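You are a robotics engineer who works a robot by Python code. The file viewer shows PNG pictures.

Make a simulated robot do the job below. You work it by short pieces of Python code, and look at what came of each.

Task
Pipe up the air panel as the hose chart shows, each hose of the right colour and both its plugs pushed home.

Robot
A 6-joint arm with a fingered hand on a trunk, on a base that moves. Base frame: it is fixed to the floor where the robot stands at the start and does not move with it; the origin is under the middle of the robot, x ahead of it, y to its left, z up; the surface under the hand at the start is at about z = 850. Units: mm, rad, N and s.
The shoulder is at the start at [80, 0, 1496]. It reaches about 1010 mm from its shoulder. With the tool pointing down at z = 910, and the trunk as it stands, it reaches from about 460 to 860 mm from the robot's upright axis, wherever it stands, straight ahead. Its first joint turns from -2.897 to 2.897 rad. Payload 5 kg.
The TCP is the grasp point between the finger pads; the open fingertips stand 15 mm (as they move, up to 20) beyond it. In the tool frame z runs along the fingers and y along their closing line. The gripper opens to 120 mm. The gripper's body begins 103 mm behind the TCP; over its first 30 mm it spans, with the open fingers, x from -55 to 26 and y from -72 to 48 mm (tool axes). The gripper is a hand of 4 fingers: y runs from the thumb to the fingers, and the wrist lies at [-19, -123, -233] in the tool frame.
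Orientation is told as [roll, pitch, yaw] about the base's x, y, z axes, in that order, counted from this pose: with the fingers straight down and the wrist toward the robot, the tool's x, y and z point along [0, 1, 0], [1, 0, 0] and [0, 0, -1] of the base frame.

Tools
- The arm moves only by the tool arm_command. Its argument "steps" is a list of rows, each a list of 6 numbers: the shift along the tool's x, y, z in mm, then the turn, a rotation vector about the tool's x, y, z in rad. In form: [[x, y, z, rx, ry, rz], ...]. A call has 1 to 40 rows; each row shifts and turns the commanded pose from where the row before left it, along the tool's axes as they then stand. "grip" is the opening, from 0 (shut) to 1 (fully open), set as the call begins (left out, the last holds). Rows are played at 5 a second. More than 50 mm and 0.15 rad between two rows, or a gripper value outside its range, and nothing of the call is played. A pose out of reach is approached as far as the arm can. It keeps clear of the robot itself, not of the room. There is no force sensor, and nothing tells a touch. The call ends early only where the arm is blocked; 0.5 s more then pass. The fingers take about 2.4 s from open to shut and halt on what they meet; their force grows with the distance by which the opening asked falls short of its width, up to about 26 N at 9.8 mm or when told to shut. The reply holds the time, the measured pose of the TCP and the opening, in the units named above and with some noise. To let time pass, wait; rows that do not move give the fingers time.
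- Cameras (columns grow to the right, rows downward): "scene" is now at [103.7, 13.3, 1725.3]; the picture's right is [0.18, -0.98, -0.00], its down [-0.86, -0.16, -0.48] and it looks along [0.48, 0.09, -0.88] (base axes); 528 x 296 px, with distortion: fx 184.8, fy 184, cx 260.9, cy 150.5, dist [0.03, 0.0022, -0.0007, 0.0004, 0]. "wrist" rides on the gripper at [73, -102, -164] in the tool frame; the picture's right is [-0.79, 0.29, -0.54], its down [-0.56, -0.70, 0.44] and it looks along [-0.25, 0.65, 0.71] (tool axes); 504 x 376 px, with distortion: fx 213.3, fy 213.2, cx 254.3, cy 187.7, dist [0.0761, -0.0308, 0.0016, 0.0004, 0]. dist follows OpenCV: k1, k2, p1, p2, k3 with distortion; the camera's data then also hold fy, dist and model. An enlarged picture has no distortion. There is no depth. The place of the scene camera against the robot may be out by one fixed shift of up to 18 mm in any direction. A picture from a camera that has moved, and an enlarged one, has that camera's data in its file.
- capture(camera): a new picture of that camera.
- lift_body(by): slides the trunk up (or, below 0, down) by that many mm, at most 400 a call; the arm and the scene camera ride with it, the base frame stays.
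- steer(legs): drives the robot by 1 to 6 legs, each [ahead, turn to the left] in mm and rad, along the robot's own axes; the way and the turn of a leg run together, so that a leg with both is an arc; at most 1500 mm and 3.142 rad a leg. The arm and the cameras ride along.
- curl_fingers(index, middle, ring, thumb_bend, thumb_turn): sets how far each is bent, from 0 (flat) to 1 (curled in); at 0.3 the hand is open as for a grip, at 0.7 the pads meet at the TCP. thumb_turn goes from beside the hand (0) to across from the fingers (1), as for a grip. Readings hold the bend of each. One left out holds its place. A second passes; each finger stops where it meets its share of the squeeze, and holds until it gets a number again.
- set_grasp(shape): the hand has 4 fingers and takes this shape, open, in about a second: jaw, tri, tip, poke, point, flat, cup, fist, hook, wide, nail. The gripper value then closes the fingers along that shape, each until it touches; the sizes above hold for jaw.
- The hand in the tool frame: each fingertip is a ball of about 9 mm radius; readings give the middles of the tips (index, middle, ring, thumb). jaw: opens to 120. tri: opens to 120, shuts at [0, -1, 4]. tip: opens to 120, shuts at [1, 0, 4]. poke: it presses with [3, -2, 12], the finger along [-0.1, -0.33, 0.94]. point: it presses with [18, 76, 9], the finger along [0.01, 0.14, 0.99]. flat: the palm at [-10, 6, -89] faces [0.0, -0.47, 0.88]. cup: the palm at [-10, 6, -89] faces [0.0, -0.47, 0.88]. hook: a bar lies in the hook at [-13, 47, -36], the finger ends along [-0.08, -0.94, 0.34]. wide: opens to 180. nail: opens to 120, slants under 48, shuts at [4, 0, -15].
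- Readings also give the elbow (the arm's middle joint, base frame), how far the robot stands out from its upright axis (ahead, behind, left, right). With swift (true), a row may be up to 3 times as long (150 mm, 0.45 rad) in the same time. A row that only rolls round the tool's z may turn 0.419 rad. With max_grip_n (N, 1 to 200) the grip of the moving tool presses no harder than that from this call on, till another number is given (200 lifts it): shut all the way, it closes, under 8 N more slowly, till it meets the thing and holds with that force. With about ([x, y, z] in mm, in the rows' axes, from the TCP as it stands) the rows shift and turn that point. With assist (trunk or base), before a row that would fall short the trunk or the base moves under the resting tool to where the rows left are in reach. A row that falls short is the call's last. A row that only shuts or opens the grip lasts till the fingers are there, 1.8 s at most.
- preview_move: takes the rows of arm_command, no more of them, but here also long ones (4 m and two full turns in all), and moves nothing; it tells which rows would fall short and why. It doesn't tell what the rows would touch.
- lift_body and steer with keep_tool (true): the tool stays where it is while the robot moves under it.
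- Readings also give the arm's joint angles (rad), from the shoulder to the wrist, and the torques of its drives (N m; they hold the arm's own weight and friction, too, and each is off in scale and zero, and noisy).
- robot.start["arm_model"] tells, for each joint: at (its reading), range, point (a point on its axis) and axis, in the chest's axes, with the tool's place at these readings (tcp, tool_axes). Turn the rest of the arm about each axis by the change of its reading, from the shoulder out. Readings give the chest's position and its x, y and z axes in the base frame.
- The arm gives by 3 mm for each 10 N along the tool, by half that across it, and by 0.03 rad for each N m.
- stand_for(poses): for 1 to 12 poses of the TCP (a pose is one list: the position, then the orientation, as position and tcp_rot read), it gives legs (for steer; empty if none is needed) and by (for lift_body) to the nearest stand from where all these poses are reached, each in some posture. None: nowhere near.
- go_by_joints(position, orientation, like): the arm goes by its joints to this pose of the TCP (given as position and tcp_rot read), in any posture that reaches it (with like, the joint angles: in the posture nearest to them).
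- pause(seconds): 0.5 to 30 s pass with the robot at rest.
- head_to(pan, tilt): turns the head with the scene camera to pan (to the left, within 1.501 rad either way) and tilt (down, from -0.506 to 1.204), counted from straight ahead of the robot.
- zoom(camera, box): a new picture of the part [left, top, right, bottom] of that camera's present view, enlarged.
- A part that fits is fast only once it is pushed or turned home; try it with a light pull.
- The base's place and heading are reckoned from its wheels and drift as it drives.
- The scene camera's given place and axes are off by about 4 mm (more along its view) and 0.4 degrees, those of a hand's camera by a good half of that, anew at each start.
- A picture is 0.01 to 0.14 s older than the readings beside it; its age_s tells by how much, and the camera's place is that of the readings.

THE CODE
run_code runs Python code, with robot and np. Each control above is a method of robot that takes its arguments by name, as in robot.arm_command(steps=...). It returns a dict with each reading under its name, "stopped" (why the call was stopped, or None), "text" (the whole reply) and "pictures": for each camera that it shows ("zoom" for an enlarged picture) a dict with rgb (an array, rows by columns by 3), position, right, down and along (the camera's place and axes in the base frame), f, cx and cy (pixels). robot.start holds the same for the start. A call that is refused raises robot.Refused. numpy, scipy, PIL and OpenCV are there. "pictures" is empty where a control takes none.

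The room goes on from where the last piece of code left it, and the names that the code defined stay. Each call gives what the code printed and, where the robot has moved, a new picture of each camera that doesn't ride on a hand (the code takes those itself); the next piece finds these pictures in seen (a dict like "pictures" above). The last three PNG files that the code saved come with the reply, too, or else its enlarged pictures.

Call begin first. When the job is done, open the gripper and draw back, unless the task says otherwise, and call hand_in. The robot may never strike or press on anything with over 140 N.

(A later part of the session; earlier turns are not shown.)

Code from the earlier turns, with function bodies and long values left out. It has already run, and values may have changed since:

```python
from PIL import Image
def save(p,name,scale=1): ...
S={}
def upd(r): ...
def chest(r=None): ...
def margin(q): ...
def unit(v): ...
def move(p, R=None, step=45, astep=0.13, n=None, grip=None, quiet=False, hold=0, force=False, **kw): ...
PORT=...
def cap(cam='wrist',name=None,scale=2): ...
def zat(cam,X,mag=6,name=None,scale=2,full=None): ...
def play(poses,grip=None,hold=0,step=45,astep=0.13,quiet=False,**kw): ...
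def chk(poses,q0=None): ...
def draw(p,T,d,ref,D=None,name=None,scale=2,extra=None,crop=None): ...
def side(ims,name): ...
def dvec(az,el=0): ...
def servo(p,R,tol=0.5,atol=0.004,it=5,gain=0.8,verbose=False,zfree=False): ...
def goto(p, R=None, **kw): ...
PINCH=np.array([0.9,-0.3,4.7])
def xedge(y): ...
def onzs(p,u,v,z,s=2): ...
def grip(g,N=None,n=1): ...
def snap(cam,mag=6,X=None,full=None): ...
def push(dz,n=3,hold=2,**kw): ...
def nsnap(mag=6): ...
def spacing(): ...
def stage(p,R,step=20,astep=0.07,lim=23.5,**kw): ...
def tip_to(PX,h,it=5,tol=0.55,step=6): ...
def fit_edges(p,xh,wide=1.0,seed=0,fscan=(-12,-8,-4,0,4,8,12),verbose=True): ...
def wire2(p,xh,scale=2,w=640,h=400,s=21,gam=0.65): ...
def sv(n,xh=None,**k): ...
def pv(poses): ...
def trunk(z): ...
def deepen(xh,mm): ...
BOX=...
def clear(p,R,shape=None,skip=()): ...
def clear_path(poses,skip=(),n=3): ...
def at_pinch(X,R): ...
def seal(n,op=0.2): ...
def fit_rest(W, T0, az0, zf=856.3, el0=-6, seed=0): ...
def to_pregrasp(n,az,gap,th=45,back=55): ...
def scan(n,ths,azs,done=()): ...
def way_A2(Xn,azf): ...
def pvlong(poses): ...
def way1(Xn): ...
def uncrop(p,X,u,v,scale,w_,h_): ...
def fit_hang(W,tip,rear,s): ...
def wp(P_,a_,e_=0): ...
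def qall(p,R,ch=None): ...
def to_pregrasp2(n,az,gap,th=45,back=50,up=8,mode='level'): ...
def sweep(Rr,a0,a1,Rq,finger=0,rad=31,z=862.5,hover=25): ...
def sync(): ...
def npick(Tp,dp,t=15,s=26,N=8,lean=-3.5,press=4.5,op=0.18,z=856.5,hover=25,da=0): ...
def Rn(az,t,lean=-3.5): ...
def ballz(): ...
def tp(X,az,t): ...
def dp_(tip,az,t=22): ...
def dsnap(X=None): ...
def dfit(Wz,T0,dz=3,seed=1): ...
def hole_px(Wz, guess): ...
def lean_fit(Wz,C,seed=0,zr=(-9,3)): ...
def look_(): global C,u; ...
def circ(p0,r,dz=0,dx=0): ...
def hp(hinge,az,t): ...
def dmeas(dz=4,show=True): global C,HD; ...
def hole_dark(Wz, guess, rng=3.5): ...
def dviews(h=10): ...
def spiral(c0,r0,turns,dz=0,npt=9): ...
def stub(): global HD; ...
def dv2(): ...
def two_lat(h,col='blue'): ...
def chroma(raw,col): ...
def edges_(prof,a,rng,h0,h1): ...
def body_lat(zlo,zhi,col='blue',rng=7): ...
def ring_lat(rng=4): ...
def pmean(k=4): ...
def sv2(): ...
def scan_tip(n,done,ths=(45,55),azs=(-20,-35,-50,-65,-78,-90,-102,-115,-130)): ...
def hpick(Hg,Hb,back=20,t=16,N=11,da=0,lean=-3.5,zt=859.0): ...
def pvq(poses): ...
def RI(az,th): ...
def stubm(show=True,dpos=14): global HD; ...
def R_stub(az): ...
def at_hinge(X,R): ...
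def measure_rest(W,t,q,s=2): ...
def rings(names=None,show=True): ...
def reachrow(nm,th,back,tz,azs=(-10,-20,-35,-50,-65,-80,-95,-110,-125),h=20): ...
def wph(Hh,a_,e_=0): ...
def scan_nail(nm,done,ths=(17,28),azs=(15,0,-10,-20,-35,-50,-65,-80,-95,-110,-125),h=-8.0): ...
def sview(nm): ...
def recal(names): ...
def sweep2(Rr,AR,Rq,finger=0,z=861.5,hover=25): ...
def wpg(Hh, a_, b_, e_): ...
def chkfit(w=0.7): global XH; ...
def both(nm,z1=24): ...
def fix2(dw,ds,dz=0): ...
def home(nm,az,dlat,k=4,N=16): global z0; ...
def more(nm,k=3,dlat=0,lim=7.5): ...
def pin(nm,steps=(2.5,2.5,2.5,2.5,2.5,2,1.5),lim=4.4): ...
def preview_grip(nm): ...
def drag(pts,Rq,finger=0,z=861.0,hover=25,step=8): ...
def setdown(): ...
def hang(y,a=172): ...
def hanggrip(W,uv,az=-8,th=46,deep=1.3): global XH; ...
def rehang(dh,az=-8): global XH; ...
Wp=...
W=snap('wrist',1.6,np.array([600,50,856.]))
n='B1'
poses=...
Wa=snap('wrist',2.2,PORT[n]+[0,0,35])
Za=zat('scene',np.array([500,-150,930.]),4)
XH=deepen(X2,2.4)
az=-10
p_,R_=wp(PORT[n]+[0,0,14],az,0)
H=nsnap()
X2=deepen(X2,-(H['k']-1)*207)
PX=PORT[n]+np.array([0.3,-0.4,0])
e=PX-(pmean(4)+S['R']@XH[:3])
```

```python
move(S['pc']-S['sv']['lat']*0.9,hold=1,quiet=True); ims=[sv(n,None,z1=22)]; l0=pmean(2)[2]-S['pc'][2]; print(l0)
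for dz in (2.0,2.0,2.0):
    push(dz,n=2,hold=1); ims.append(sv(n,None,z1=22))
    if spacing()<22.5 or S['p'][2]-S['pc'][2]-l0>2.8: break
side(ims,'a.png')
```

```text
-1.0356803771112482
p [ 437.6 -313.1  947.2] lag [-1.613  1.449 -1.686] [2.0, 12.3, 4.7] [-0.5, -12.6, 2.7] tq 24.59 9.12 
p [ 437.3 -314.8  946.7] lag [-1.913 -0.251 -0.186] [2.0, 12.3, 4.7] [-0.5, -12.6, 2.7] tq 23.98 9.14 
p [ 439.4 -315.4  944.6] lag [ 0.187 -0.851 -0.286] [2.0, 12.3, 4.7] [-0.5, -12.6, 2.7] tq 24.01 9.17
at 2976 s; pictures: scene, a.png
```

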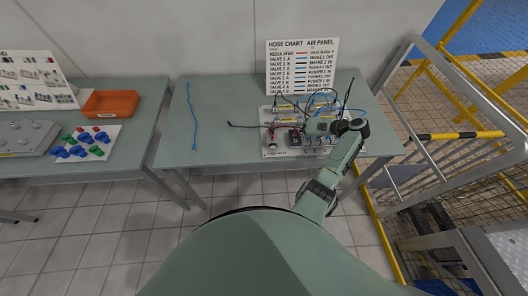

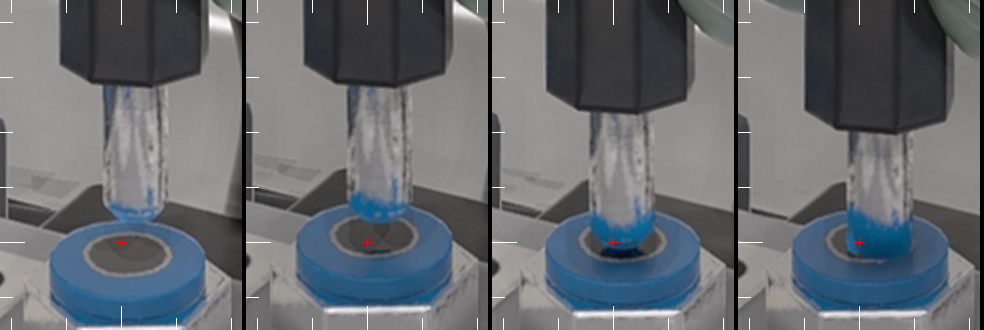

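```python
move(S['pc']-S['sv']['lat']*0.7+S['sv']['fw']*0.3,hold=1,quiet=True); ims=[sv(n,None,z1=22)]
for dz in (2.0,2.0,2.5):
    push(dz,n=2,hold=1); ims.append(sv(n,None,z1=22))
    if spacing()<22.5 or S['p'][2]-S['pc'][2]-l0>3.2: break
side(ims,'a.png')
```

```text
p [ 438.8 -314.6  942.6] lag [-0.387 -0.812 -0.286] [2.0, 12.3, 4.7] [-0.5, -12.6, 2.7] tq 24.15 8.25 
p [ 439.  -314.2  941.3] lag [-0.187 -0.412  0.414] [2.0, 12.3, 4.7] [-0.7, -12.4, 2.8] tq 23.11 8.15 
p [ 438.8 -314.8  937.5] lag [-0.387 -1.012 -0.886] [2.0, 12.3, 4.7] [-1.3, -10.5, 1.7] tq 21.83 7.51
at 2979 s; pictures: scene, a.png
```

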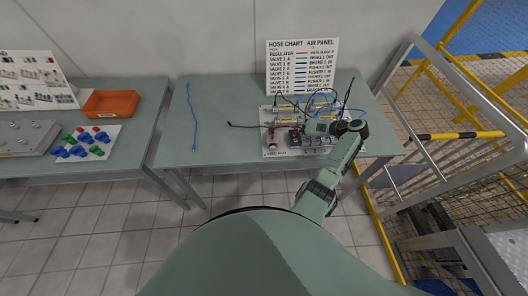

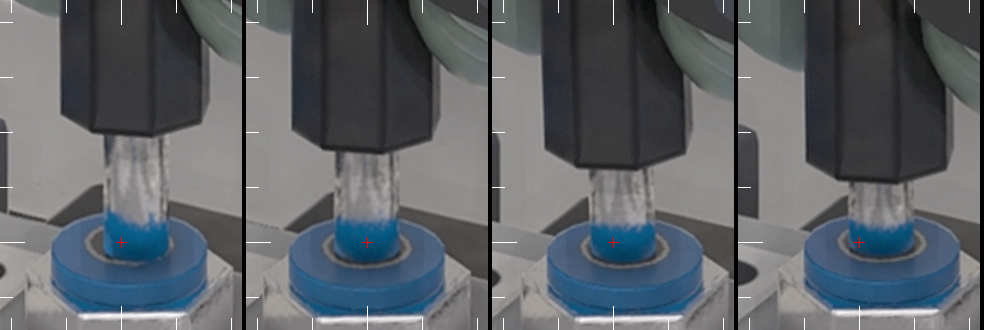

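```python
ims=[]
for dz in (2.5,2.0,1.5):
    push(dz,n=2,hold=1); ims.append(sv(n,None,z1=22))
    if spacing()<20 or S['p'][2]-S['pc'][2]-l0>4: break
push(-2.5,n=2,hold=1); grip(0.17,16,1)
Rg=S['R'].copy(); Pg=PORT[n]+[0,0,6+16]-Rg@PINCH; print(Pg-S['p']); goto(Pg,Rg,step=3,hold=2,quiet=True); print(pmean(3)+S['R']@PINCH-PORT[n])
side(ims+preview_grip(n)[:1],'a.png')
```

```text
p [ 438.7 -313.2  936.9] lag [-0.487  0.588  1.014] [2.0, 12.3, 4.7] [-1.3, -10.5, 1.7] tq 21.91 7.22 
p [ 438.5 -313.8  936.4] lag [-0.687 -0.012  2.514] [2.0, 12.3, 4.7] [-1.3, -10.5, 1.7] tq 20.62 6.58 
p [ 437.9 -313.6  936.1] lag [-1.287  0.188  3.714] [2.0, 12.3, 4.7] [-1.3, -10.5, 1.7] tq 19.37 6.26 
p [ 438.  -313.7  936.3] lag [-1.187  0.088  1.414] [2.0, 12.3, 4.7] [-1.3, -10.5, 1.7] tq 21.05 7.07 
grip 0.17 w 19.0 [1.4, 18.9, 5.8] [-0.5, -21.4, 3.8]
[-5.87   1.603  6.033]
[ 0.404 -0.87  18.967]
at 2986 s; pictures: scene, a.png
```

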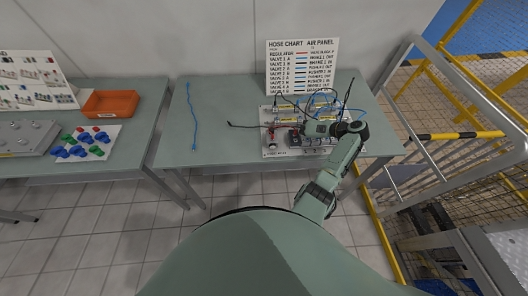

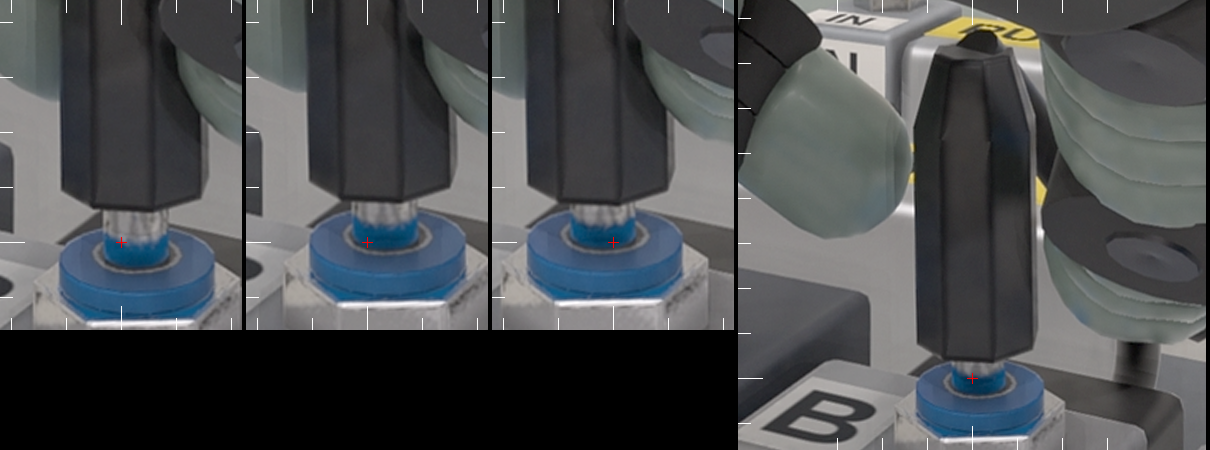

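```python
move(S['pc']-dvec(np.radians(az))*0.8+[0,0,2.5],quiet=True); home(n,az,0.3)
```

```text
grip 0 w 10.1 [1.4, 12.5, 4.4] [-0.1, -15.4, 2.6]
spacing 28.0
p [ 432.5 -312.2  942. ] lag [-0.936  0.26   1.581] [1.4, 12.5, 4.4] [-0.1, -15.4, 2.6] tq 20.56 7.33 
p [ 433.3 -311.6  940.2] lag [-0.136  0.86   2.781] [1.4, 12.5, 4.4] [-1.4, -14.9, 3.5] tq 18.45 6.08 
p [ 431.4 -312.3  939.8] lag [-0.856 -0.385  3.881] [1.4, 12.5, 4.4] [-0.2, -15.4, 2.0] tq 17.25 5.43 
p [ 430.7 -311.2  940.1] lag [-1.556  0.715  5.681] [1.4, 12.5, 4.4] [-0.2, -15.4, 2.0] tq 16.21 4.94 
p [ 430.5 -311.5  939.6] lag [-1.756  0.415  6.681] [1.4, 12.5, 4.4] [0.8, -15.0, 2.6] tq 15.4 3.54 
p [ 431.6 -312.5  936. ] lag [-0.656 -0.585  4.581] [1.4, 12.5, 4.4] [0.8, -15.1, 3.3] tq 17.03 5.17 
travel 5.9 27.628427389194634
at 3000 s; pictures: scene, a.png
```

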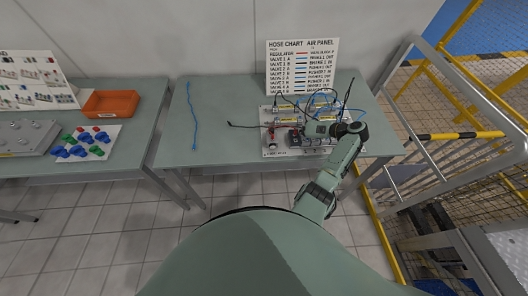

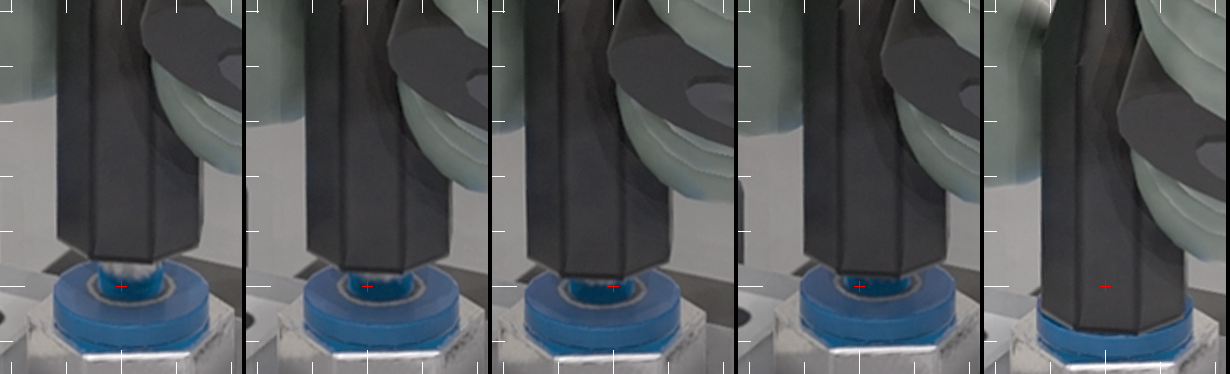

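```python
more(n,2)
```

```text
p [ 431.2 -313.1  934.2] lag [-1.056 -1.185  4.281] [1.4, 12.5, 4.4] [1.2, -13.7, 3.2] tq 16.12 4.84 
p [ 431.3 -312.6  932.4] lag [-0.956 -0.685  3.981] [3.6, 11.6, 5.5] [1.0, -13.8, 1.7] tq 16.61 4.98 
travel 9.5 25.813949717158746
at 3004 s; pictures: scene, a.png
```

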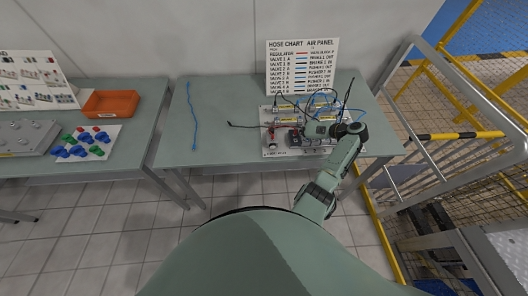

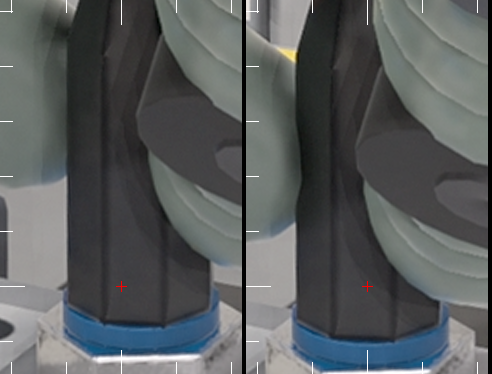

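```python
ims=seal(n,op=0.17); side(ims,'a.png')
```

```text
p [ 431.8 -312.4  933.5] lag [-0.456 -0.485 -0.9  ] [3.6, 11.6, 5.5] [2.3, -14.3, 1.9] tq 22.88 7.95 
p [ 430.  -312.   934.4] lag [-2.256 -0.085 -2.5  ] [1.6, 11.7, 5.0] [2.9, -14.8, 3.3] tq 26.61 10.04 
p [ 429.8 -311.9  934.1] lag [-2.456  0.015 -1.3  ] [1.8, 10.9, 4.4] [1.6, -13.9, 3.2] tq 24.01 9.07 
p [ 430.1 -311.7  933.1] lag [-2.156  0.215  4.7  ] [1.8, 10.9, 4.4] [1.1, -13.3, 2.5] tq 18.26 5.81 
p [ 430.  -312.3  934.8] lag [-2.256 -0.385  2.2  ] [1.8, 10.9, 4.4] [1.1, -13.3, 2.5] tq 23.38 7.55 
grip 0.17 w 21.8 [2.4, 19.2, 4.7] [1.3, -19.9, 3.2]
at 3010 s; pictures: scene, a.png
```

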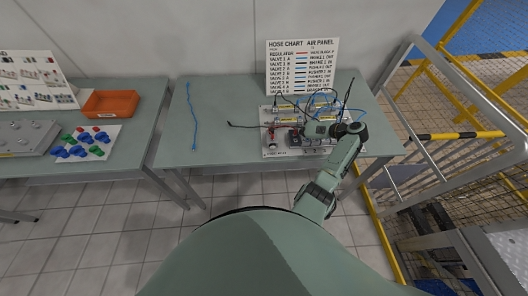

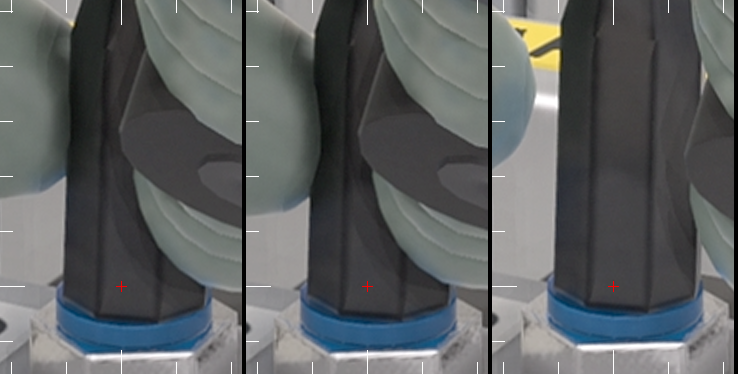

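```python
z=S['Rc'][:,2]; move(S['pc']-z*20,step=6,quiet=True); a=sv(n,None,z1=26); move(S['pc']-z*20,step=10,quiet=True); b=sv(n,None,z1=26); side([a,b],'a.png')
```

```text
at 3013 s; pictures: scene, a.png
```

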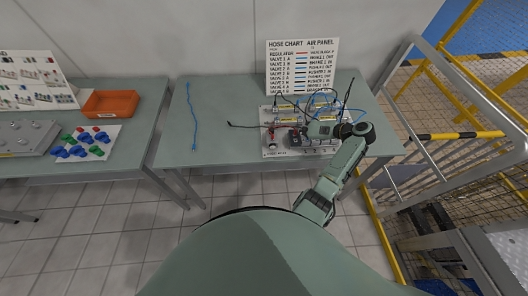

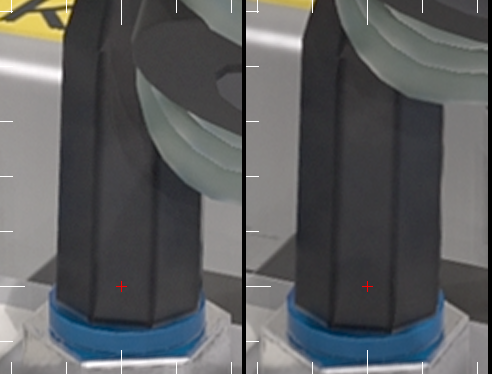

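```python
z=S['Rc'][:,2]; move(S['pc']-z*25+[0,0,60],step=20); W=snap('wrist',1.0,None) if False else None
```

```text
at [ 389.2 -310.1 1039.8] err [ 0.515 -0.819 -0.963] [0.001 0.002 0.006] w 21.9 margin 0.22
at 3014 s; pictures: scene
```

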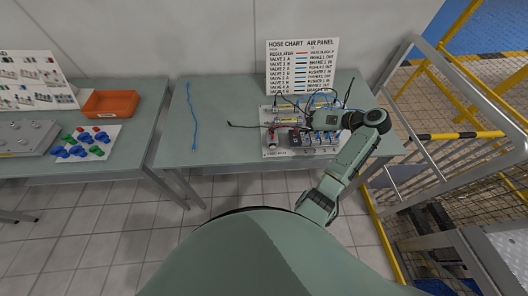

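```python
a=zat('scene',np.array([530,-250,900.]),3.5); save(a,'a.png',2)
b=zat('scene',np.array([680,250,850.]),3); save(b,'b.png',2)
W=cap('wrist'); save(W,'c.png',2)
```

```text
at 3014 s; pictures: a.png, b.png, c.png
```

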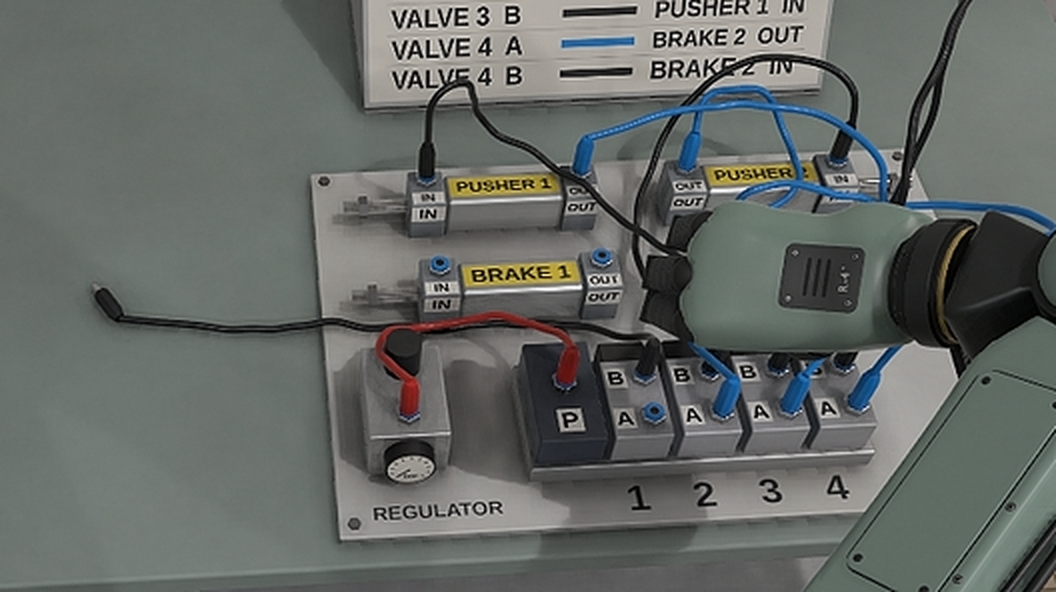

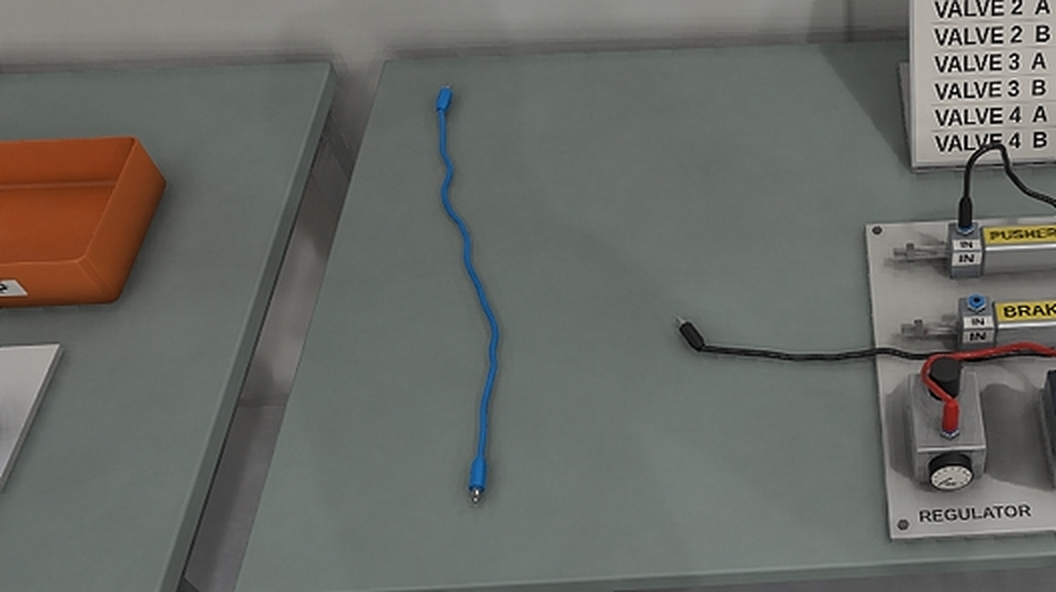

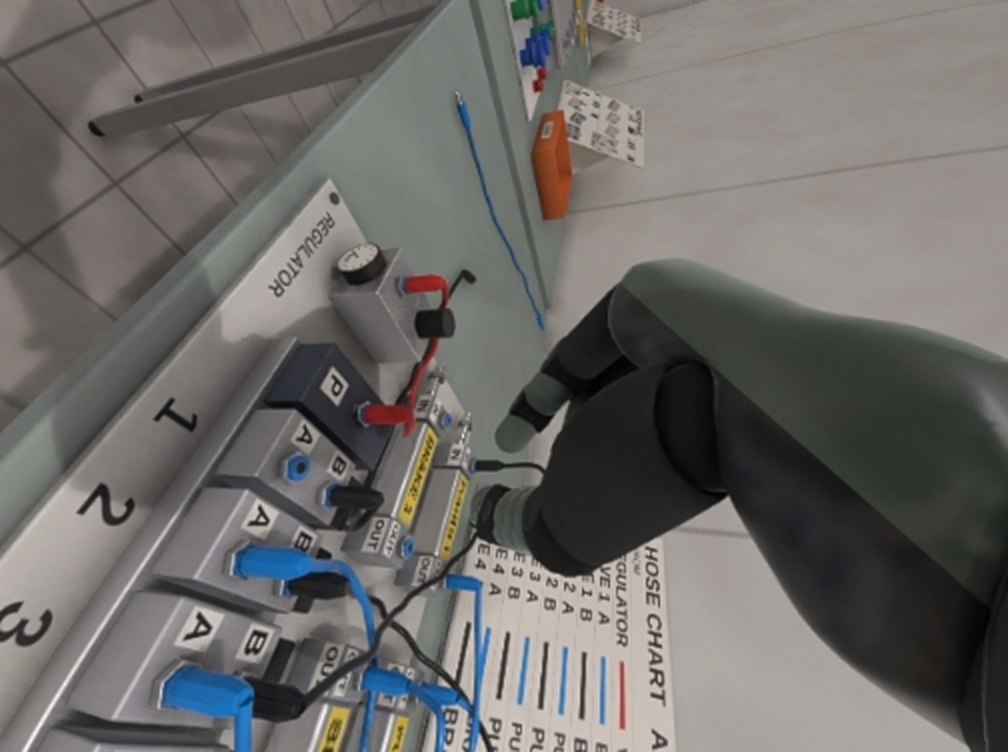

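```python
print(BOX); print(S['r']['chest position'], S['r']['joint angles'])
print(onzs(b,476,503,856,2),onzs(b,480,458,856,2),onzs(b,446,86,856,2),onzs(b,442,112,856,2), onzs(b,680,319,856,2), onzs(b,701,349,856,2))
for q in [(866,225),(889,540),(877,380)]: print(onzs(b,*q,858,2))
```

```text
{'table': ([-110, -560, 0], [750, 700, 850]), 'panel': ([-100, -385, 0], [290, 170, 853]), 'valves': ([-57, -227, 0], [50, 28, 909]), 'reg': ([np.float64(-62.79295729139237), np.float64(88.55250926441393), 0], [np.float64(41.20704270860763), np.float64(146.5525092644139), 909]), 'knob': ([np.float64(9.207042708607634), np.float64(104.55250926441393), 0], [np.float64(35.20704270860763), np.float64(130.5525092644139), 936]), 'chart': ([365, -330, 0], [600, 125, 1200]), 'p1': ([np.float64(199.49941955102636), np.float64(-67.04065890873267), 0], [np.float64(237.49941955102636), np.float64(92.56494723927014), 901]), 'p1rod': ([np.float64(210.49941955102636), np.float64(77.56494723927014), 872], [np.float64(226.49941955102636), np.float64(147.56494723927014), 891]), 'b1': ([np.float64(99.73023152182648), np.float64(-66.9637436646113), 0], [np.float64(137.73023152182648), np.float64(92.64879814239538), 901]), 'b1rod': ([np.float64(110.73023152182648), np.float64(77.64879814239538), 872], [np.float64(126.73023152182648), np.float64(147.64879814239538), 891]), 'p2': ([np.float64(199.74842273014218), np.float64(-287.0634870553504), 0], [np.float64(237.74842273014218), np.float64(-126.99726797720962), 901]), 'p2rod': ([np.float64(210.74842273014218), np.float64(-342.0634870553504), 872], [np.float64(226.74842273014218), np.float64(-272.0634870553504), 891]), 'b2': ([np.float64(99.81810897898532), np.float64(-287.1473379584756), 0], [np.float64(137.81810897898532), np.float64(-126.87588000803112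), 901]), 'b2rod': ([np.float64(110.81810897898532), np.float64(-342.1473379584756), 872], [np.float64(126.81810897898532), np.float64(-272.1473379584756), 891])}
[-238.7, -1.1, 1423.0] [0.85, 0.569, 0.0, 1.456, 1.052, -1.796, -2.072]
[433.405 275.647 856.   ] [481.282 275.467 856.   ] [1012.85   349.403  856.   ] [966.925 349.968 856.   ] [624.43   94.481 856.   ] [583.835  75.748 856.   ]
[728.424 -99.642 858.   ]
[350.834 -74.128 858.   ]
[524.066 -85.538 858.   ]
at 3014 s; pictures: none, as the robot has not moved
```

```python
R1=Rn(178,0)
poses=[(np.array([380,-200,1075.]),RI(-5,60)),(np.array([420,100,1040.]),Rn(178,-10)),(np.array([455,265,960.]),R1)]
print(clear_path(poses),chk(poses)[0],pvlong(poses))
play(poses,step=40,astep=0.12,hold=2)
upd(robot.set_grasp(shape='poke')); print(S['r']['fingertips'])
W=snap('wrist',2.5,np.array([480,276,856.])); save(W,'a.png',2)
```

```text
6 ok
(93.4, 'port B1', 3) -0.0035806762927959035 True
at [453.9 267.1 960.2] err [-1.1  2.1  0.2] [-0.005  0.002  0.002] w 21.9 q [-0.19, 0.733, 0.0, 1.063, 0.679, -1.595, -1.244]
[[2.3, 7.8, 5.8], [-12.0, -4.6, -49.9], [-33.6, -7.5, -58.8], [13.0, -1.7, -45.8]]
at 3019 s; pictures: scene, a.png
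```

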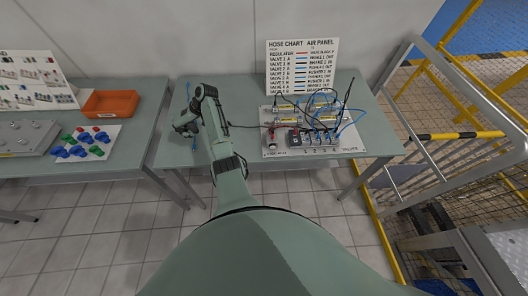

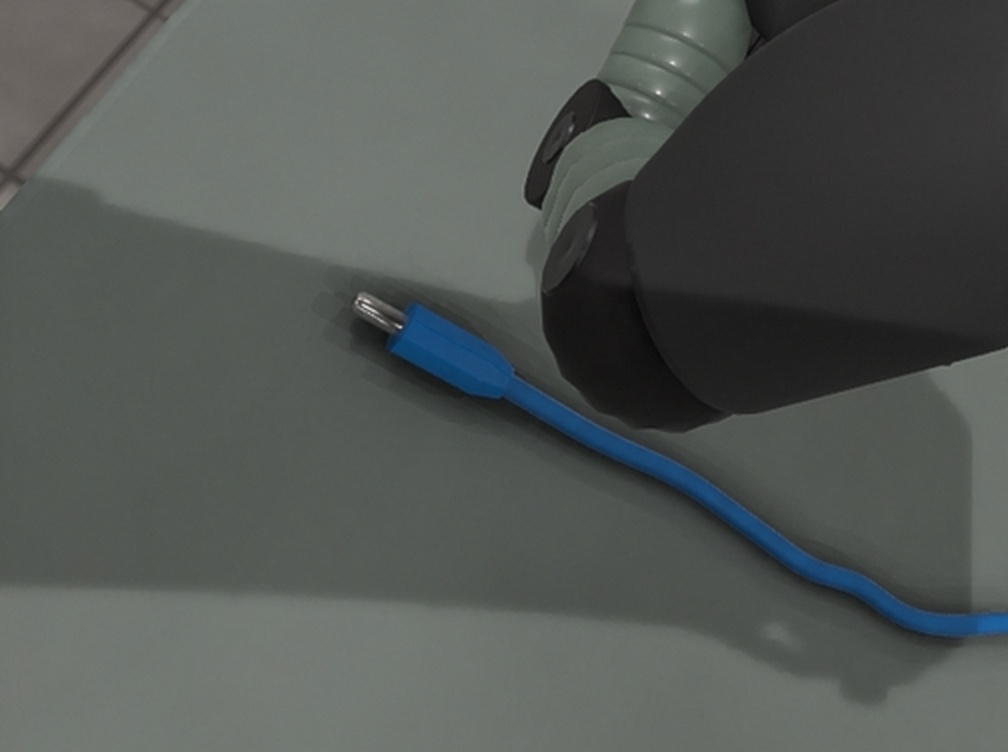

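```python
Tp,dp,im=measure_rest(W,(356,300),(510,383))
Cb=Tp-dp*24; print(Cb)
ft=np.array(S['r']['fingertips'][0]); lat_=np.array([-dp[1],dp[0],0]); lat_=unit(lat_); print(lat_)
# ball centre 4.5 mm to one side of the plug's axis
P_=lambda X: np.array(X,float)-R1@ft
X0=np.r_[Cb[:2],0]-lat_*4.0
goto(P_(X0+[0,0,885]),R1,step=20,hold=1,quiet=True); servo(P_(X0+[0,0,879]),R1,tol=0.8,atol=.02,it=3)
l0=S['p'][2]-S['pc'][2]
for i in range(7):
    move(S['pc']+[0,0,-1.7],hold=1,quiet=True); print(ballz()[0] if False else (S['p']+S['R']@np.array(S['r']['fingertips'][0])).round(1),'lag %.1f'%(S['p'][2]-S['pc'][2]-l0))
    if S['p'][2]-S['pc'][2]-l0>1.3: break
W2=snap('wrist',3,Cb+[15,0,0]); side([im,draw(W2,None,None,None,scale=1.2)],'a.png')
```

```text
len 46.6
T [435.876 278.593 853.823] az 174.3 el -10.2 score 106.4
[459.38  276.236 858.069]
[-0.1   -0.995  0.   ]
servo left [0.294 0.301 2.813] [ 0.005 -0.002 -0.002] its 2
[457.  271.7 877.1] lag 0.4
[456.5 271.7 876.9] lag 1.9
at 3024 s; pictures: scene, a.png
```

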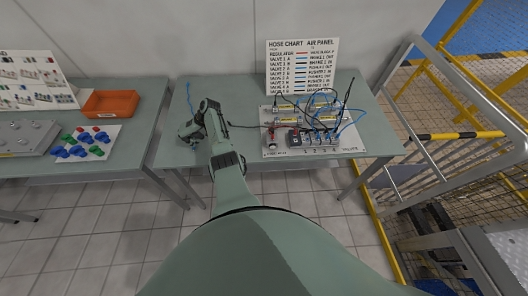

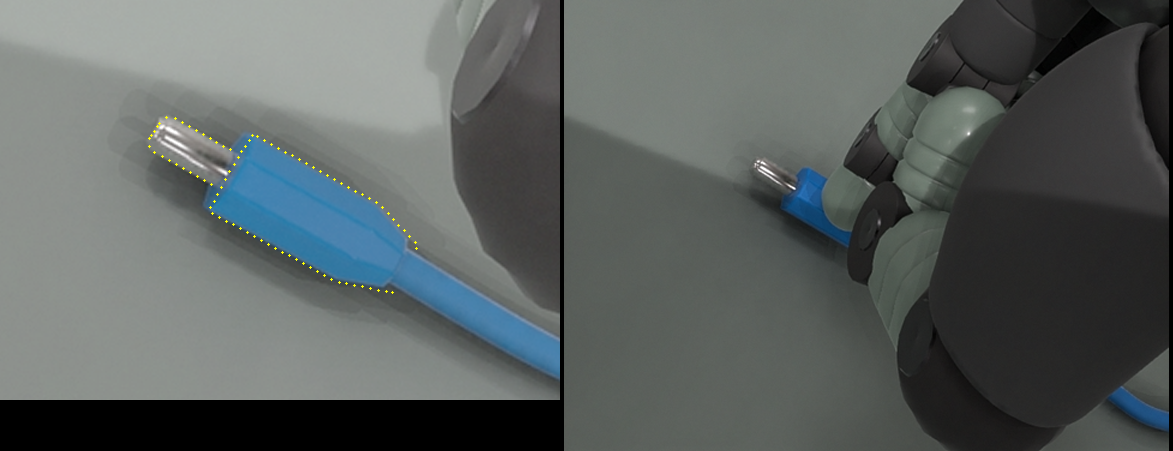

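```python
bz=lambda: (S['p']+S['R']@np.array(S['r']['fingertips'][0])).round(1)
print(S['r']['fingertips'][0])
for i in range(5):
    move(S['pc']+[0,0,-1.5],hold=1,quiet=True); print(bz(),'lag %.1f'%(S['p'][2]-S['pc'][2]-l0),S['r']['fingertips'][0],S['r']['joint torques'][1])
    if S['p'][2]-S['pc'][2]-l0>3.0: break
W2=snap('wrist',2.2,Cb+[25,0,0]); save(W2,'a.png',1.6)
```

```text
[4.1, -0.2, 3.1]
[458.4 273.2 873.7] lag 0.2 [4.1, -0.2, 3.1] 27.21
[456.7 272.9 873.2] lag 1.2 [4.1, -0.2, 3.1] 26.47
[458.  274.7 871.6] lag 2.8 [2.8, 1.7, 4.9] 25.21
[457.2 272.7 872.7] lag 3.9 [4.0, -0.1, 3.3] 24.36
at 3027 s; pictures: scene, a.png
```

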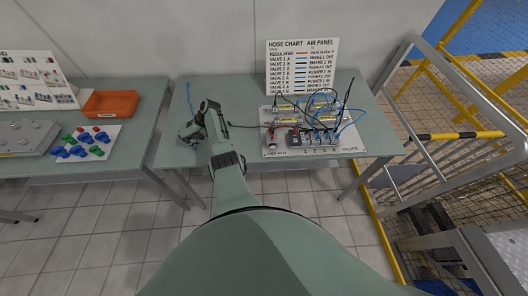

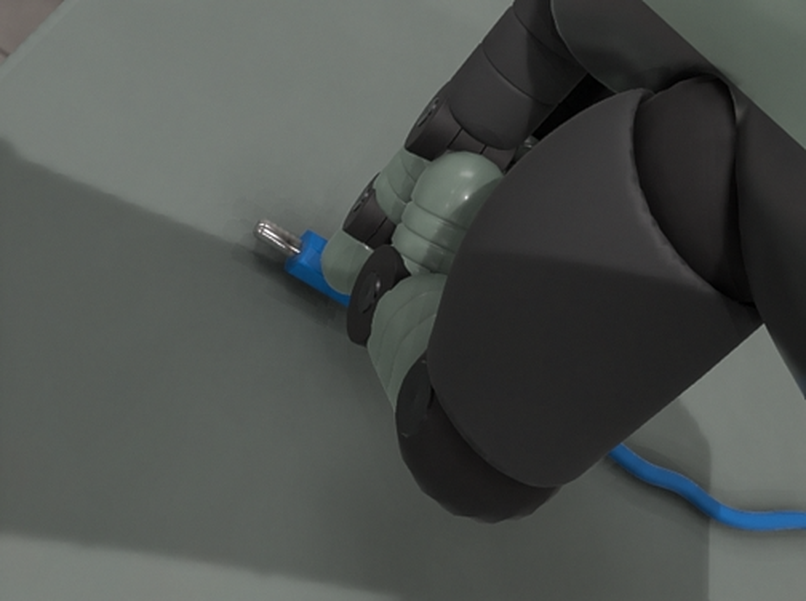

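```python
ims=[]
for i in range(3):
    move(S['pc']-lat_*7,step=3.5,hold=1,quiet=True); print(bz(),'lag %.1f'%(S['p'][2]-S['pc'][2]-l0),S['r']['fingertips'][0])
    W2=snap('wrist',2.2,Cb+[25,0,0]); ims.append(draw(W2,None,None,None,scale=1))
move(S['pc']+[0,0,60],step=10,hold=2,quiet=True)
side(ims,'a.png'); W2=snap('wrist',2.0,Cb+[25,0,0]); save(W2,'b.png',2)
```

```text
[457.8 280.7 870.2] lag 2.3 [3.9, 2.5, 4.3]
[461.1 286.3 871.8] lag 2.7 [3.5, 0.6, 3.0]
[458.6 293.1 869.2] lag 0.8 [3.9, 0.8, 3.7]
at 3032 s; pictures: scene, a.png, b.png
```

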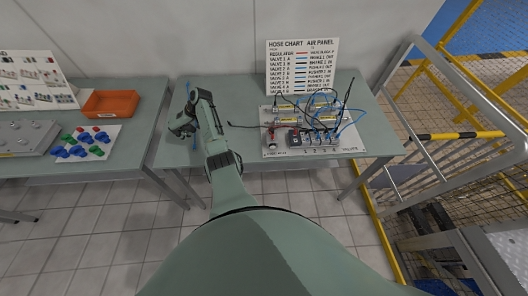

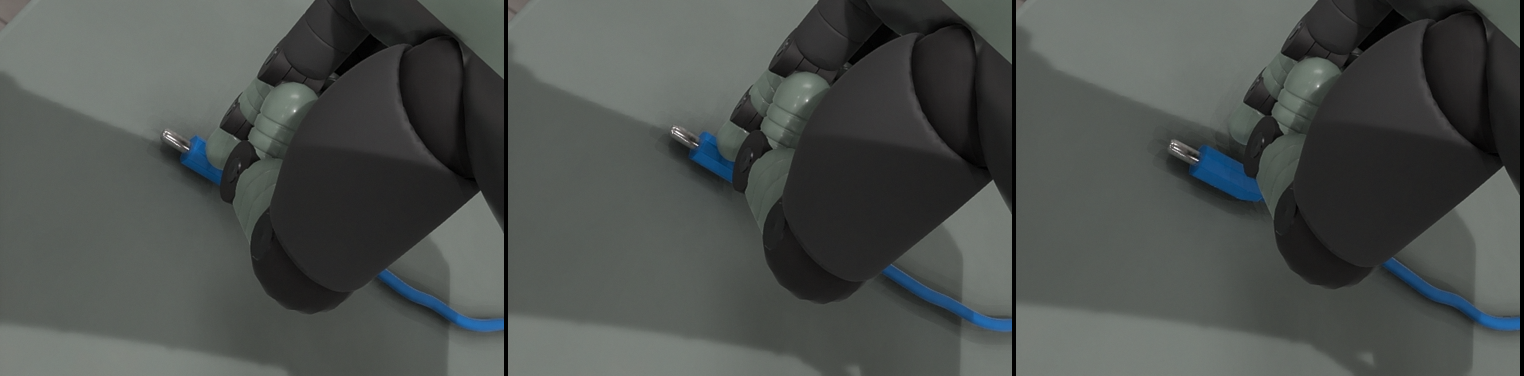

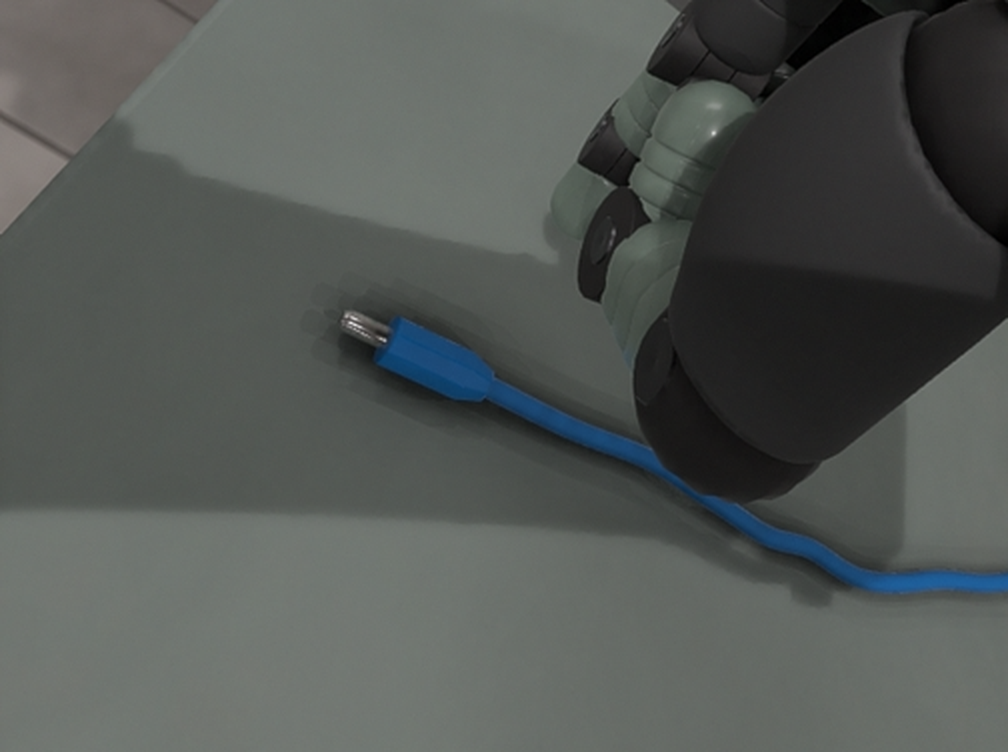

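```python
Tp,dp,im=measure_rest(W2,(343,320),(490,388))
Hg=Tp-dp*46; Hg[2]=856; Hb=onzs(W2,600,437,854,2); print(Hg,Hb,np.linalg.norm(Hg-Hb))
upd(robot.set_grasp(shape='nail')); grip(0.13,11,1)
for a_ in (230,250,265):
    print(a_,qall(*at_pinch((440,-20,872),Rn(a_,16))))
az_h,ims=hpick(Hg,Hb,back=33,t=16,N=12); side(ims,'a.png')
```

```text
len 46.5
T [434.543 274.188 855.663] az -179.3 el -2.6 score 95.5
[480.492 274.788 856.   ] [522.266 278.032 854.   ] 41.94750942872517
grip 0.13 w 16.2 [4.9, 17.4, -14.9] [2.5, -17.7, -16.8]
230 []
250 []
265 []
pinch [513.4 277.3 856. ] az -176
PREVIEW: would fall short: row 2, 3, 4 (row 2: the arm is stretched; short by 26.0 mm and 0.105 rad; no clear posture reaches the last pose from here; it does with the base 200.0 mm ahead and 0.0 to the left; with assist the robot looks for a place from which the rows 
Traceback (most recent call last):
  File "code577", line 6, in <module>
    az_h,ims=hpick(Hg,Hb,back=33,t=16,N=12); side(ims,'a.png')
             ~~~~~^^^^^^^^^^^^^^^^^^^^^^^^^
  File "code401", line 3, in hpick
    if not pv([(G-Rp@NPN+[0,0,35],Rp),(G-Rp@NPN,Rp)]): raise RuntimeError('reach')
                                                       ^^^^^^^^^^^^^^^^^^^^^^^^^^^
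RuntimeError: reach
at 3037 s; pictures: scene, 5607_zoom.png
```

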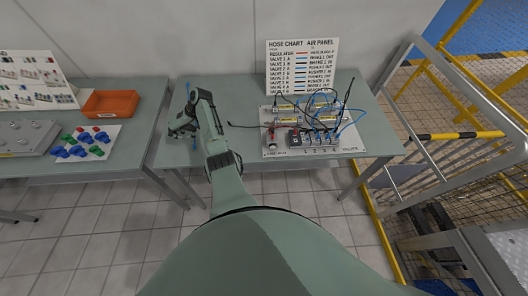

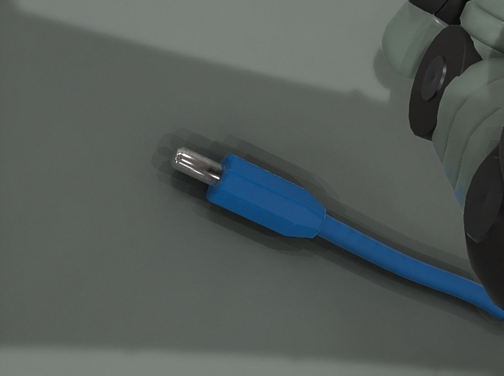

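```python
cp,cR=chest()
for dz in (-100,-160,-220):
  for dx in (0,100):
    ch=(cp+[dx,0,dz],cR); print(dz,dx,'pick',[round(margin(q),2) for q in qall(*at_pinch((513,277,859),Rn(184,16)),ch)],[(a_,[round(margin(q),2) for q in qall(*at_pinch((440,-20,872),Rn(a_,16)),ch)]) for a_ in (230,250,265)])
```

```text
-100 0 pick [] [(230, []), (250, []), (265, [])]
-100 100 pick [np.float64(0.32)] [(230, [np.float64(-0.39)]), (250, [np.float64(-0.45)]), (265, [np.float64(-0.47)])]
-160 0 pick [] [(230, []), (250, []), (265, [])]
-160 100 pick [np.float64(0.19)] [(230, [np.float64(-0.54)]), (250, [np.float64(-0.61)]), (265, [np.float64(-0.62)])]
-220 0 pick [] [(230, []), (250, []), (265, [])]
-220 100 pick [np.float64(0.09)] [(230, [np.float64(-0.67)]), (250, [np.float64(-0.74)]), (265, [np.float64(-0.76)])]
at 3037 s; pictures: none, as the robot has not moved
```

```python
def bm(X,R_,ch):
    q=qall(*at_pinch(X,R_),ch); return '%.2f'%max(margin(k) for k in q) if q else '--'
for dz,dx in ((-60,0),(-60,100),(-120,100)):
    ch=(cp+[dx,0,dz],cR); print('stand',dz,dx)
    for t_ in (10,0,-15):
        print('  t',t_,'pick184',bm((513,277,859),Rn(184,t_),ch),'pick4',bm((513,277,859),Rn(4,t_),ch),'| push',[(a_,l_,bm((440,-20,872),Rn(a_,t_,l_),ch)) for a_ in (245,265) for l_ in (-3.5,-25)],'rev',bm((440,-20,872),Rn(85,t_),ch))
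```

```text
stand -60 0
  t 10 pick184 -- pick4 -- | push [(245, -3.5, '--'), (245, -25, '--'), (265, -3.5, '--'), (265, -25, '--')] rev 0.74
  t 0 pick184 -- pick4 -- | push [(245, -3.5, '--'), (245, -25, '--'), (265, -3.5, '--'), (265, -25, '--')] rev 0.72
  t -15 pick184 0.69 pick4 -- | push [(245, -3.5, '--'), (245, -25, '--'), (265, -3.5, '--'), (265, -25, '--')] rev 0.71
stand -60 100
  t 10 pick184 0.42 pick4 0.15 | push [(245, -3.5, '-0.33'), (245, -25, '--'), (265, -3.5, '-0.37'), (265, -25, '--')] rev 0.55
  t 0 pick184 0.45 pick4 0.15 | push [(245, -3.5, '-0.34'), (245, -25, '--'), (265, -3.5, '-0.39'), (265, -25, '--')] rev 0.53
  t -15 pick184 0.56 pick4 -- | push [(245, -3.5, '-0.33'), (245, -25, '--'), (265, -3.5, '-0.39'), (265, -25, '--')] rev 0.54
stand -120 100
  t 10 pick184 0.28 pick4 0.02 | push [(245, -3.5, '-0.50'), (245, -25, '--'), (265, -3.5, '-0.54'), (265, -25, '--')] rev 0.43
  t 0 pick184 0.32 pick4 -0.02 | push [(245, -3.5, '-0.49'), (245, -25, '--'), (265, -3.5, '-0.55'), (265, -25, '--')] rev 0.41
  t -15 pick184 0.44 pick4 -- | push [(245, -3.5, '-0.46'), (245, -25, '-0.42'), (265, -3.5, '-0.54'), (265, -25, '--')] rev 0.42
at 3037 s; pictures: none, as the robot has not moved
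```

```python
upd(robot.steer(legs=[[110,0]],keep_tool=True)); sync(); S['Rc']=S['R'].copy(); trunk(1370); sync(); S['Rc']=S['R'].copy(); print(S['r']['chest position'],S['p'])
Wz=snap('wrist',4,Tp-dp*23); Tp,dp,im=fit_rest(Wz,Tp,np.arctan2(dp[1],dp[0])); Hn=Tp-dp*46; Hn[2]=856; Hb=Hb+(Hn-Hg); Hg=Hn
az_h,ims=hpick(Hg,Hb,back=30,t=20,N=14); side([im]+ims,'a.png')
```

```text
trunk [-126.0, 0.7, 1373.8] tool off [ 0.9 -0.5  0.1] None
[-126.0, 0.7, 1373.8] [464.8 291.7 935.3]
T [432.827 276.436 855.85 ] az -178.4 el -1.8 score 94.6
pinch [508.7 280.  856. ] az -176
grip 0.13 w 16.2 [4.9, 17.4, -14.9] [2.5, -17.7, -16.8]
servo left [-0.212  0.049  0.136] [ 0.008  0.002 -0.005] its 1
Traceback (most recent call last):
  File "code580", line 3, in <module>
    az_h,ims=hpick(Hg,Hb,back=30,t=20,N=14); side([im]+ims,'a.png')
             ~~~~~^^^^^^^^^^^^^^^^^^^^^^^^^
  File "code401", line 4, in hpick
    ndown(np.r_[G[:2],zt],Rp,0.13,N); a=nsnap(4)
    ~~~~~^^^^^^^^^^^^^^^^^^^^^^^^^^^
  File "code238", line 11, in ndown
    move(S['pc']+[0,0,-dz],hold=1,quiet=True)
    ~~~~^^^^^^^^^^^^^^^^^^^^^^^^^^^^^^^^^^^^^
  File "code8", line 17, in move
    if m<0.01 and not force: raise RuntimeError('path margin %.2f q=%s'%(m,q))
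                             ^^^^^^^^^^^^^^^^^^^^^^^^^^^^^^^^^^^^^^^^^^^^^^^^^
RuntimeError: path margin -9.00 q=[-0.21   1.035  0.     0.199  0.754 -1.489 -1.46 ]
at 3046 s; pictures: scene, 5616_zoom.png
```

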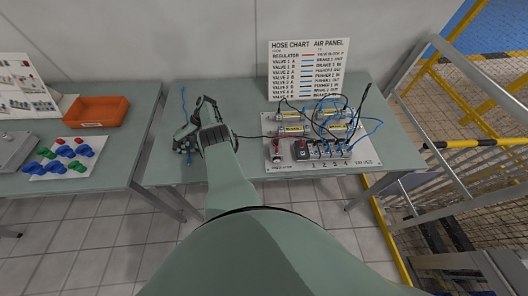

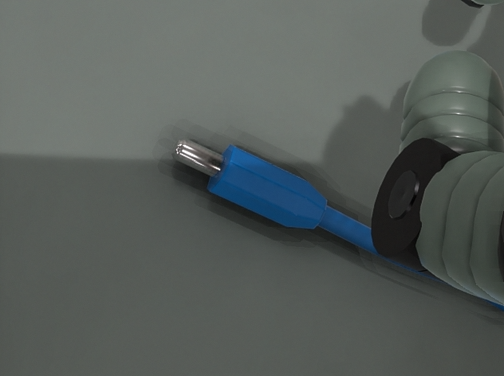

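```python
sync(); print(S['p'],S['r']['joint angles']); move(S['pc']+[-8,0,20],force=True,quiet=True); trunk(1335); sync(); S['Rc']=S['R'].copy()
az_h,ims=hpick(Hg,Hb,back=30,t=17,N=14); side(ims,'a.png'); print(S['r']['joint angles'])
```

```text
[507.7 281.5 844.2] [-0.213, 0.988, 0.0, 0.307, 0.752, -1.532, -1.414]
trunk [-125.7, 1.6, 1337.5] tool off [-1.4  1.7 -2.3] None
pinch [508.7 280.  856. ] az -176
grip 0.13 w 16.0 [4.9, 17.4, -14.9] [2.0, -18.5, -16.4]
servo left [ 0.534  0.314 -0.116] [ 0.002 -0.004  0.003] its 1
down [2.166 0.386 2.616] lag 3.4 (free -0.4) tips z [861.961 860.067]
grip 0 w 0.0 [6.9, 6.4, -13.8] [2.7, -11.4, -17.0]
spacing 18.6
lifted, spacing 20.9
[-0.218, 0.827, 0.0, 0.939, 0.77, -1.836, -1.131]
at 3061 s; pictures: scene, a.png
```

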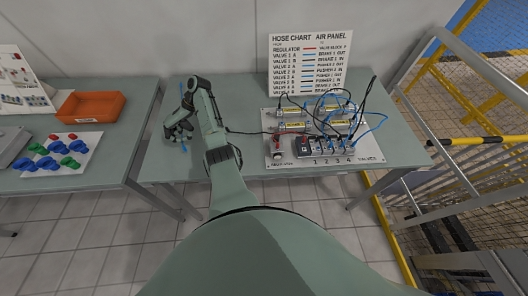

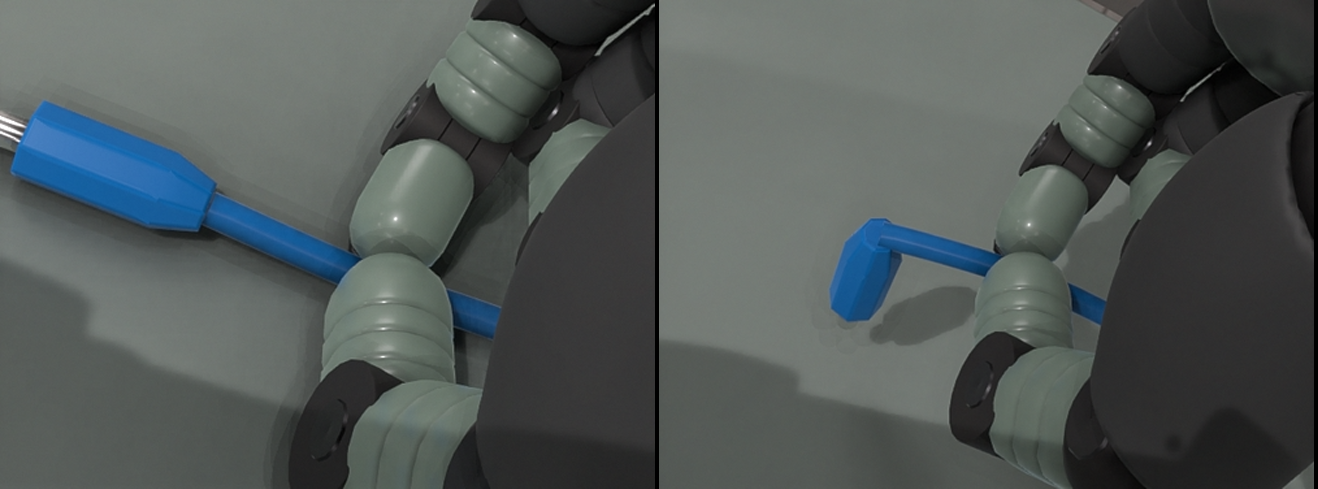

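```python
print({k:v.round(0).tolist() for k,v in PORT.items()}); print(xedge(240)+7.5)
p_,R_=at_pinch((425,250,928),Rn(178,8)); stage(p_,R_,step=12,astep=0.05,lim=17)
cp,cR=chest()
for z_ in (1340,1400,1460,1520):
    ch=(np.array([-238,0,z_]),cR); xe=xedge(235)+7.5
    Rg=RI(-8,46); Pg=np.array([xe-28,235,831.])-Rg@PINCH
    print(z_,bm((425,250,928),Rn(178,8),ch),bm((xe+3,235,862),Rn(172,6),ch),[round(margin(q),2) for q in qall(Pg,Rg,ch)],[round(margin(q),2) for q in qall(Pg+[-35,0,70],Rg,ch)])
```

```text
{'p1in': [667.0, -190.0, 907.0], 'p1out': [659.0, -320.0, 907.0], 'p2out': [653.0, -410.0, 907.0], 'p2in': [644.0, -539.0, 906.0], 'b1in': [568.0, -184.0, 907.0], 'b1out': [559.0, -313.0, 907.0], 'b2out': [553.0, -403.0, 906.0], 'b2in': [544.0, -533.0, 906.0], 'reg': [423.0, -134.0, 915.0], 'P': [436.0, -252.0, 915.0], 'B1': [435.0, -313.0, 915.0], 'B2': [432.0, -362.0, 915.0], 'B3': [428.0, -412.0, 914.0], 'B4': [425.0, -462.0, 914.0], 'A1': [398.0, -310.0, 915.0], 'A2': [395.0, -360.0, 915.0], 'A3': [391.0, -410.0, 914.0], 'A4': [388.0, -459.0, 914.0]}
358.5098138091898
at [428.  253.  913.4] spacing 19.4 [4.7, 7.6, -12.7] [2.8, -11.4, -16.3]
1340 0.24 0.31 [np.float64(0.58)] [np.float64(0.35)]
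1400 0.36 0.43 [np.float64(0.74)] [np.float64(0.48)]
1460 0.50 0.57 [np.float64(0.91)] [np.float64(0.63)]
1520 0.35 0.73 [np.float64(1.1)] [np.float64(0.81)]
at 3063 s; pictures: scene
```

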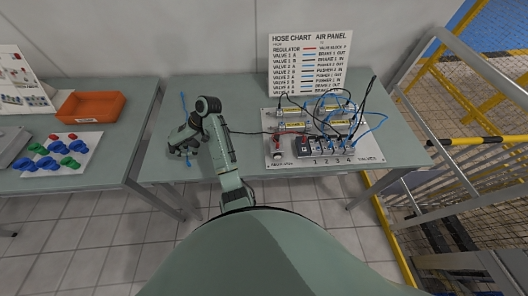

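```python
trunk(1400); sync(); S['Rc']=S['R'].copy()
r=upd(robot.steer(legs=[[-112,0]],keep_tool=True)); print(r['stopped']); sync(); S['Rc']=S['R'].copy(); trunk(1450); sync(); S['Rc']=S['R'].copy(); print(S['r']['chest position'],S['p'],spacing())
y_=238; xe=xedge(y_)+7.5
poses=[at_pinch((xe+3,y_,928),Rn(174,8))]; print(clear_path(poses),chk(poses)[0],pv(poses)); play(poses,step=10,astep=0.06,hold=3,quiet=True)
W=snap('wrist',2.5,np.array([xe-10,y_,890.])); side([draw(W,None,None,None,scale=1.6,extra=[np.array([xedge(y)+7.5,y,850.]) for y in (200,220,240,260,280)])],'a.png')
```

```text
trunk [-126.7, 0.7, 1397.7] tool off [ 0.993 -0.06  -0.498] None
None
trunk [-237.8, -0.1, 1450.7] tool off [-0.1 -0.7 -2.6] None
[-237.8, -0.1, 1450.7] [428.6 251.7 912. ] 19.116746585127917
(64.6, 'table', 4) 0.37381281048664095 True
at 3071 s; pictures: scene, a.png
```

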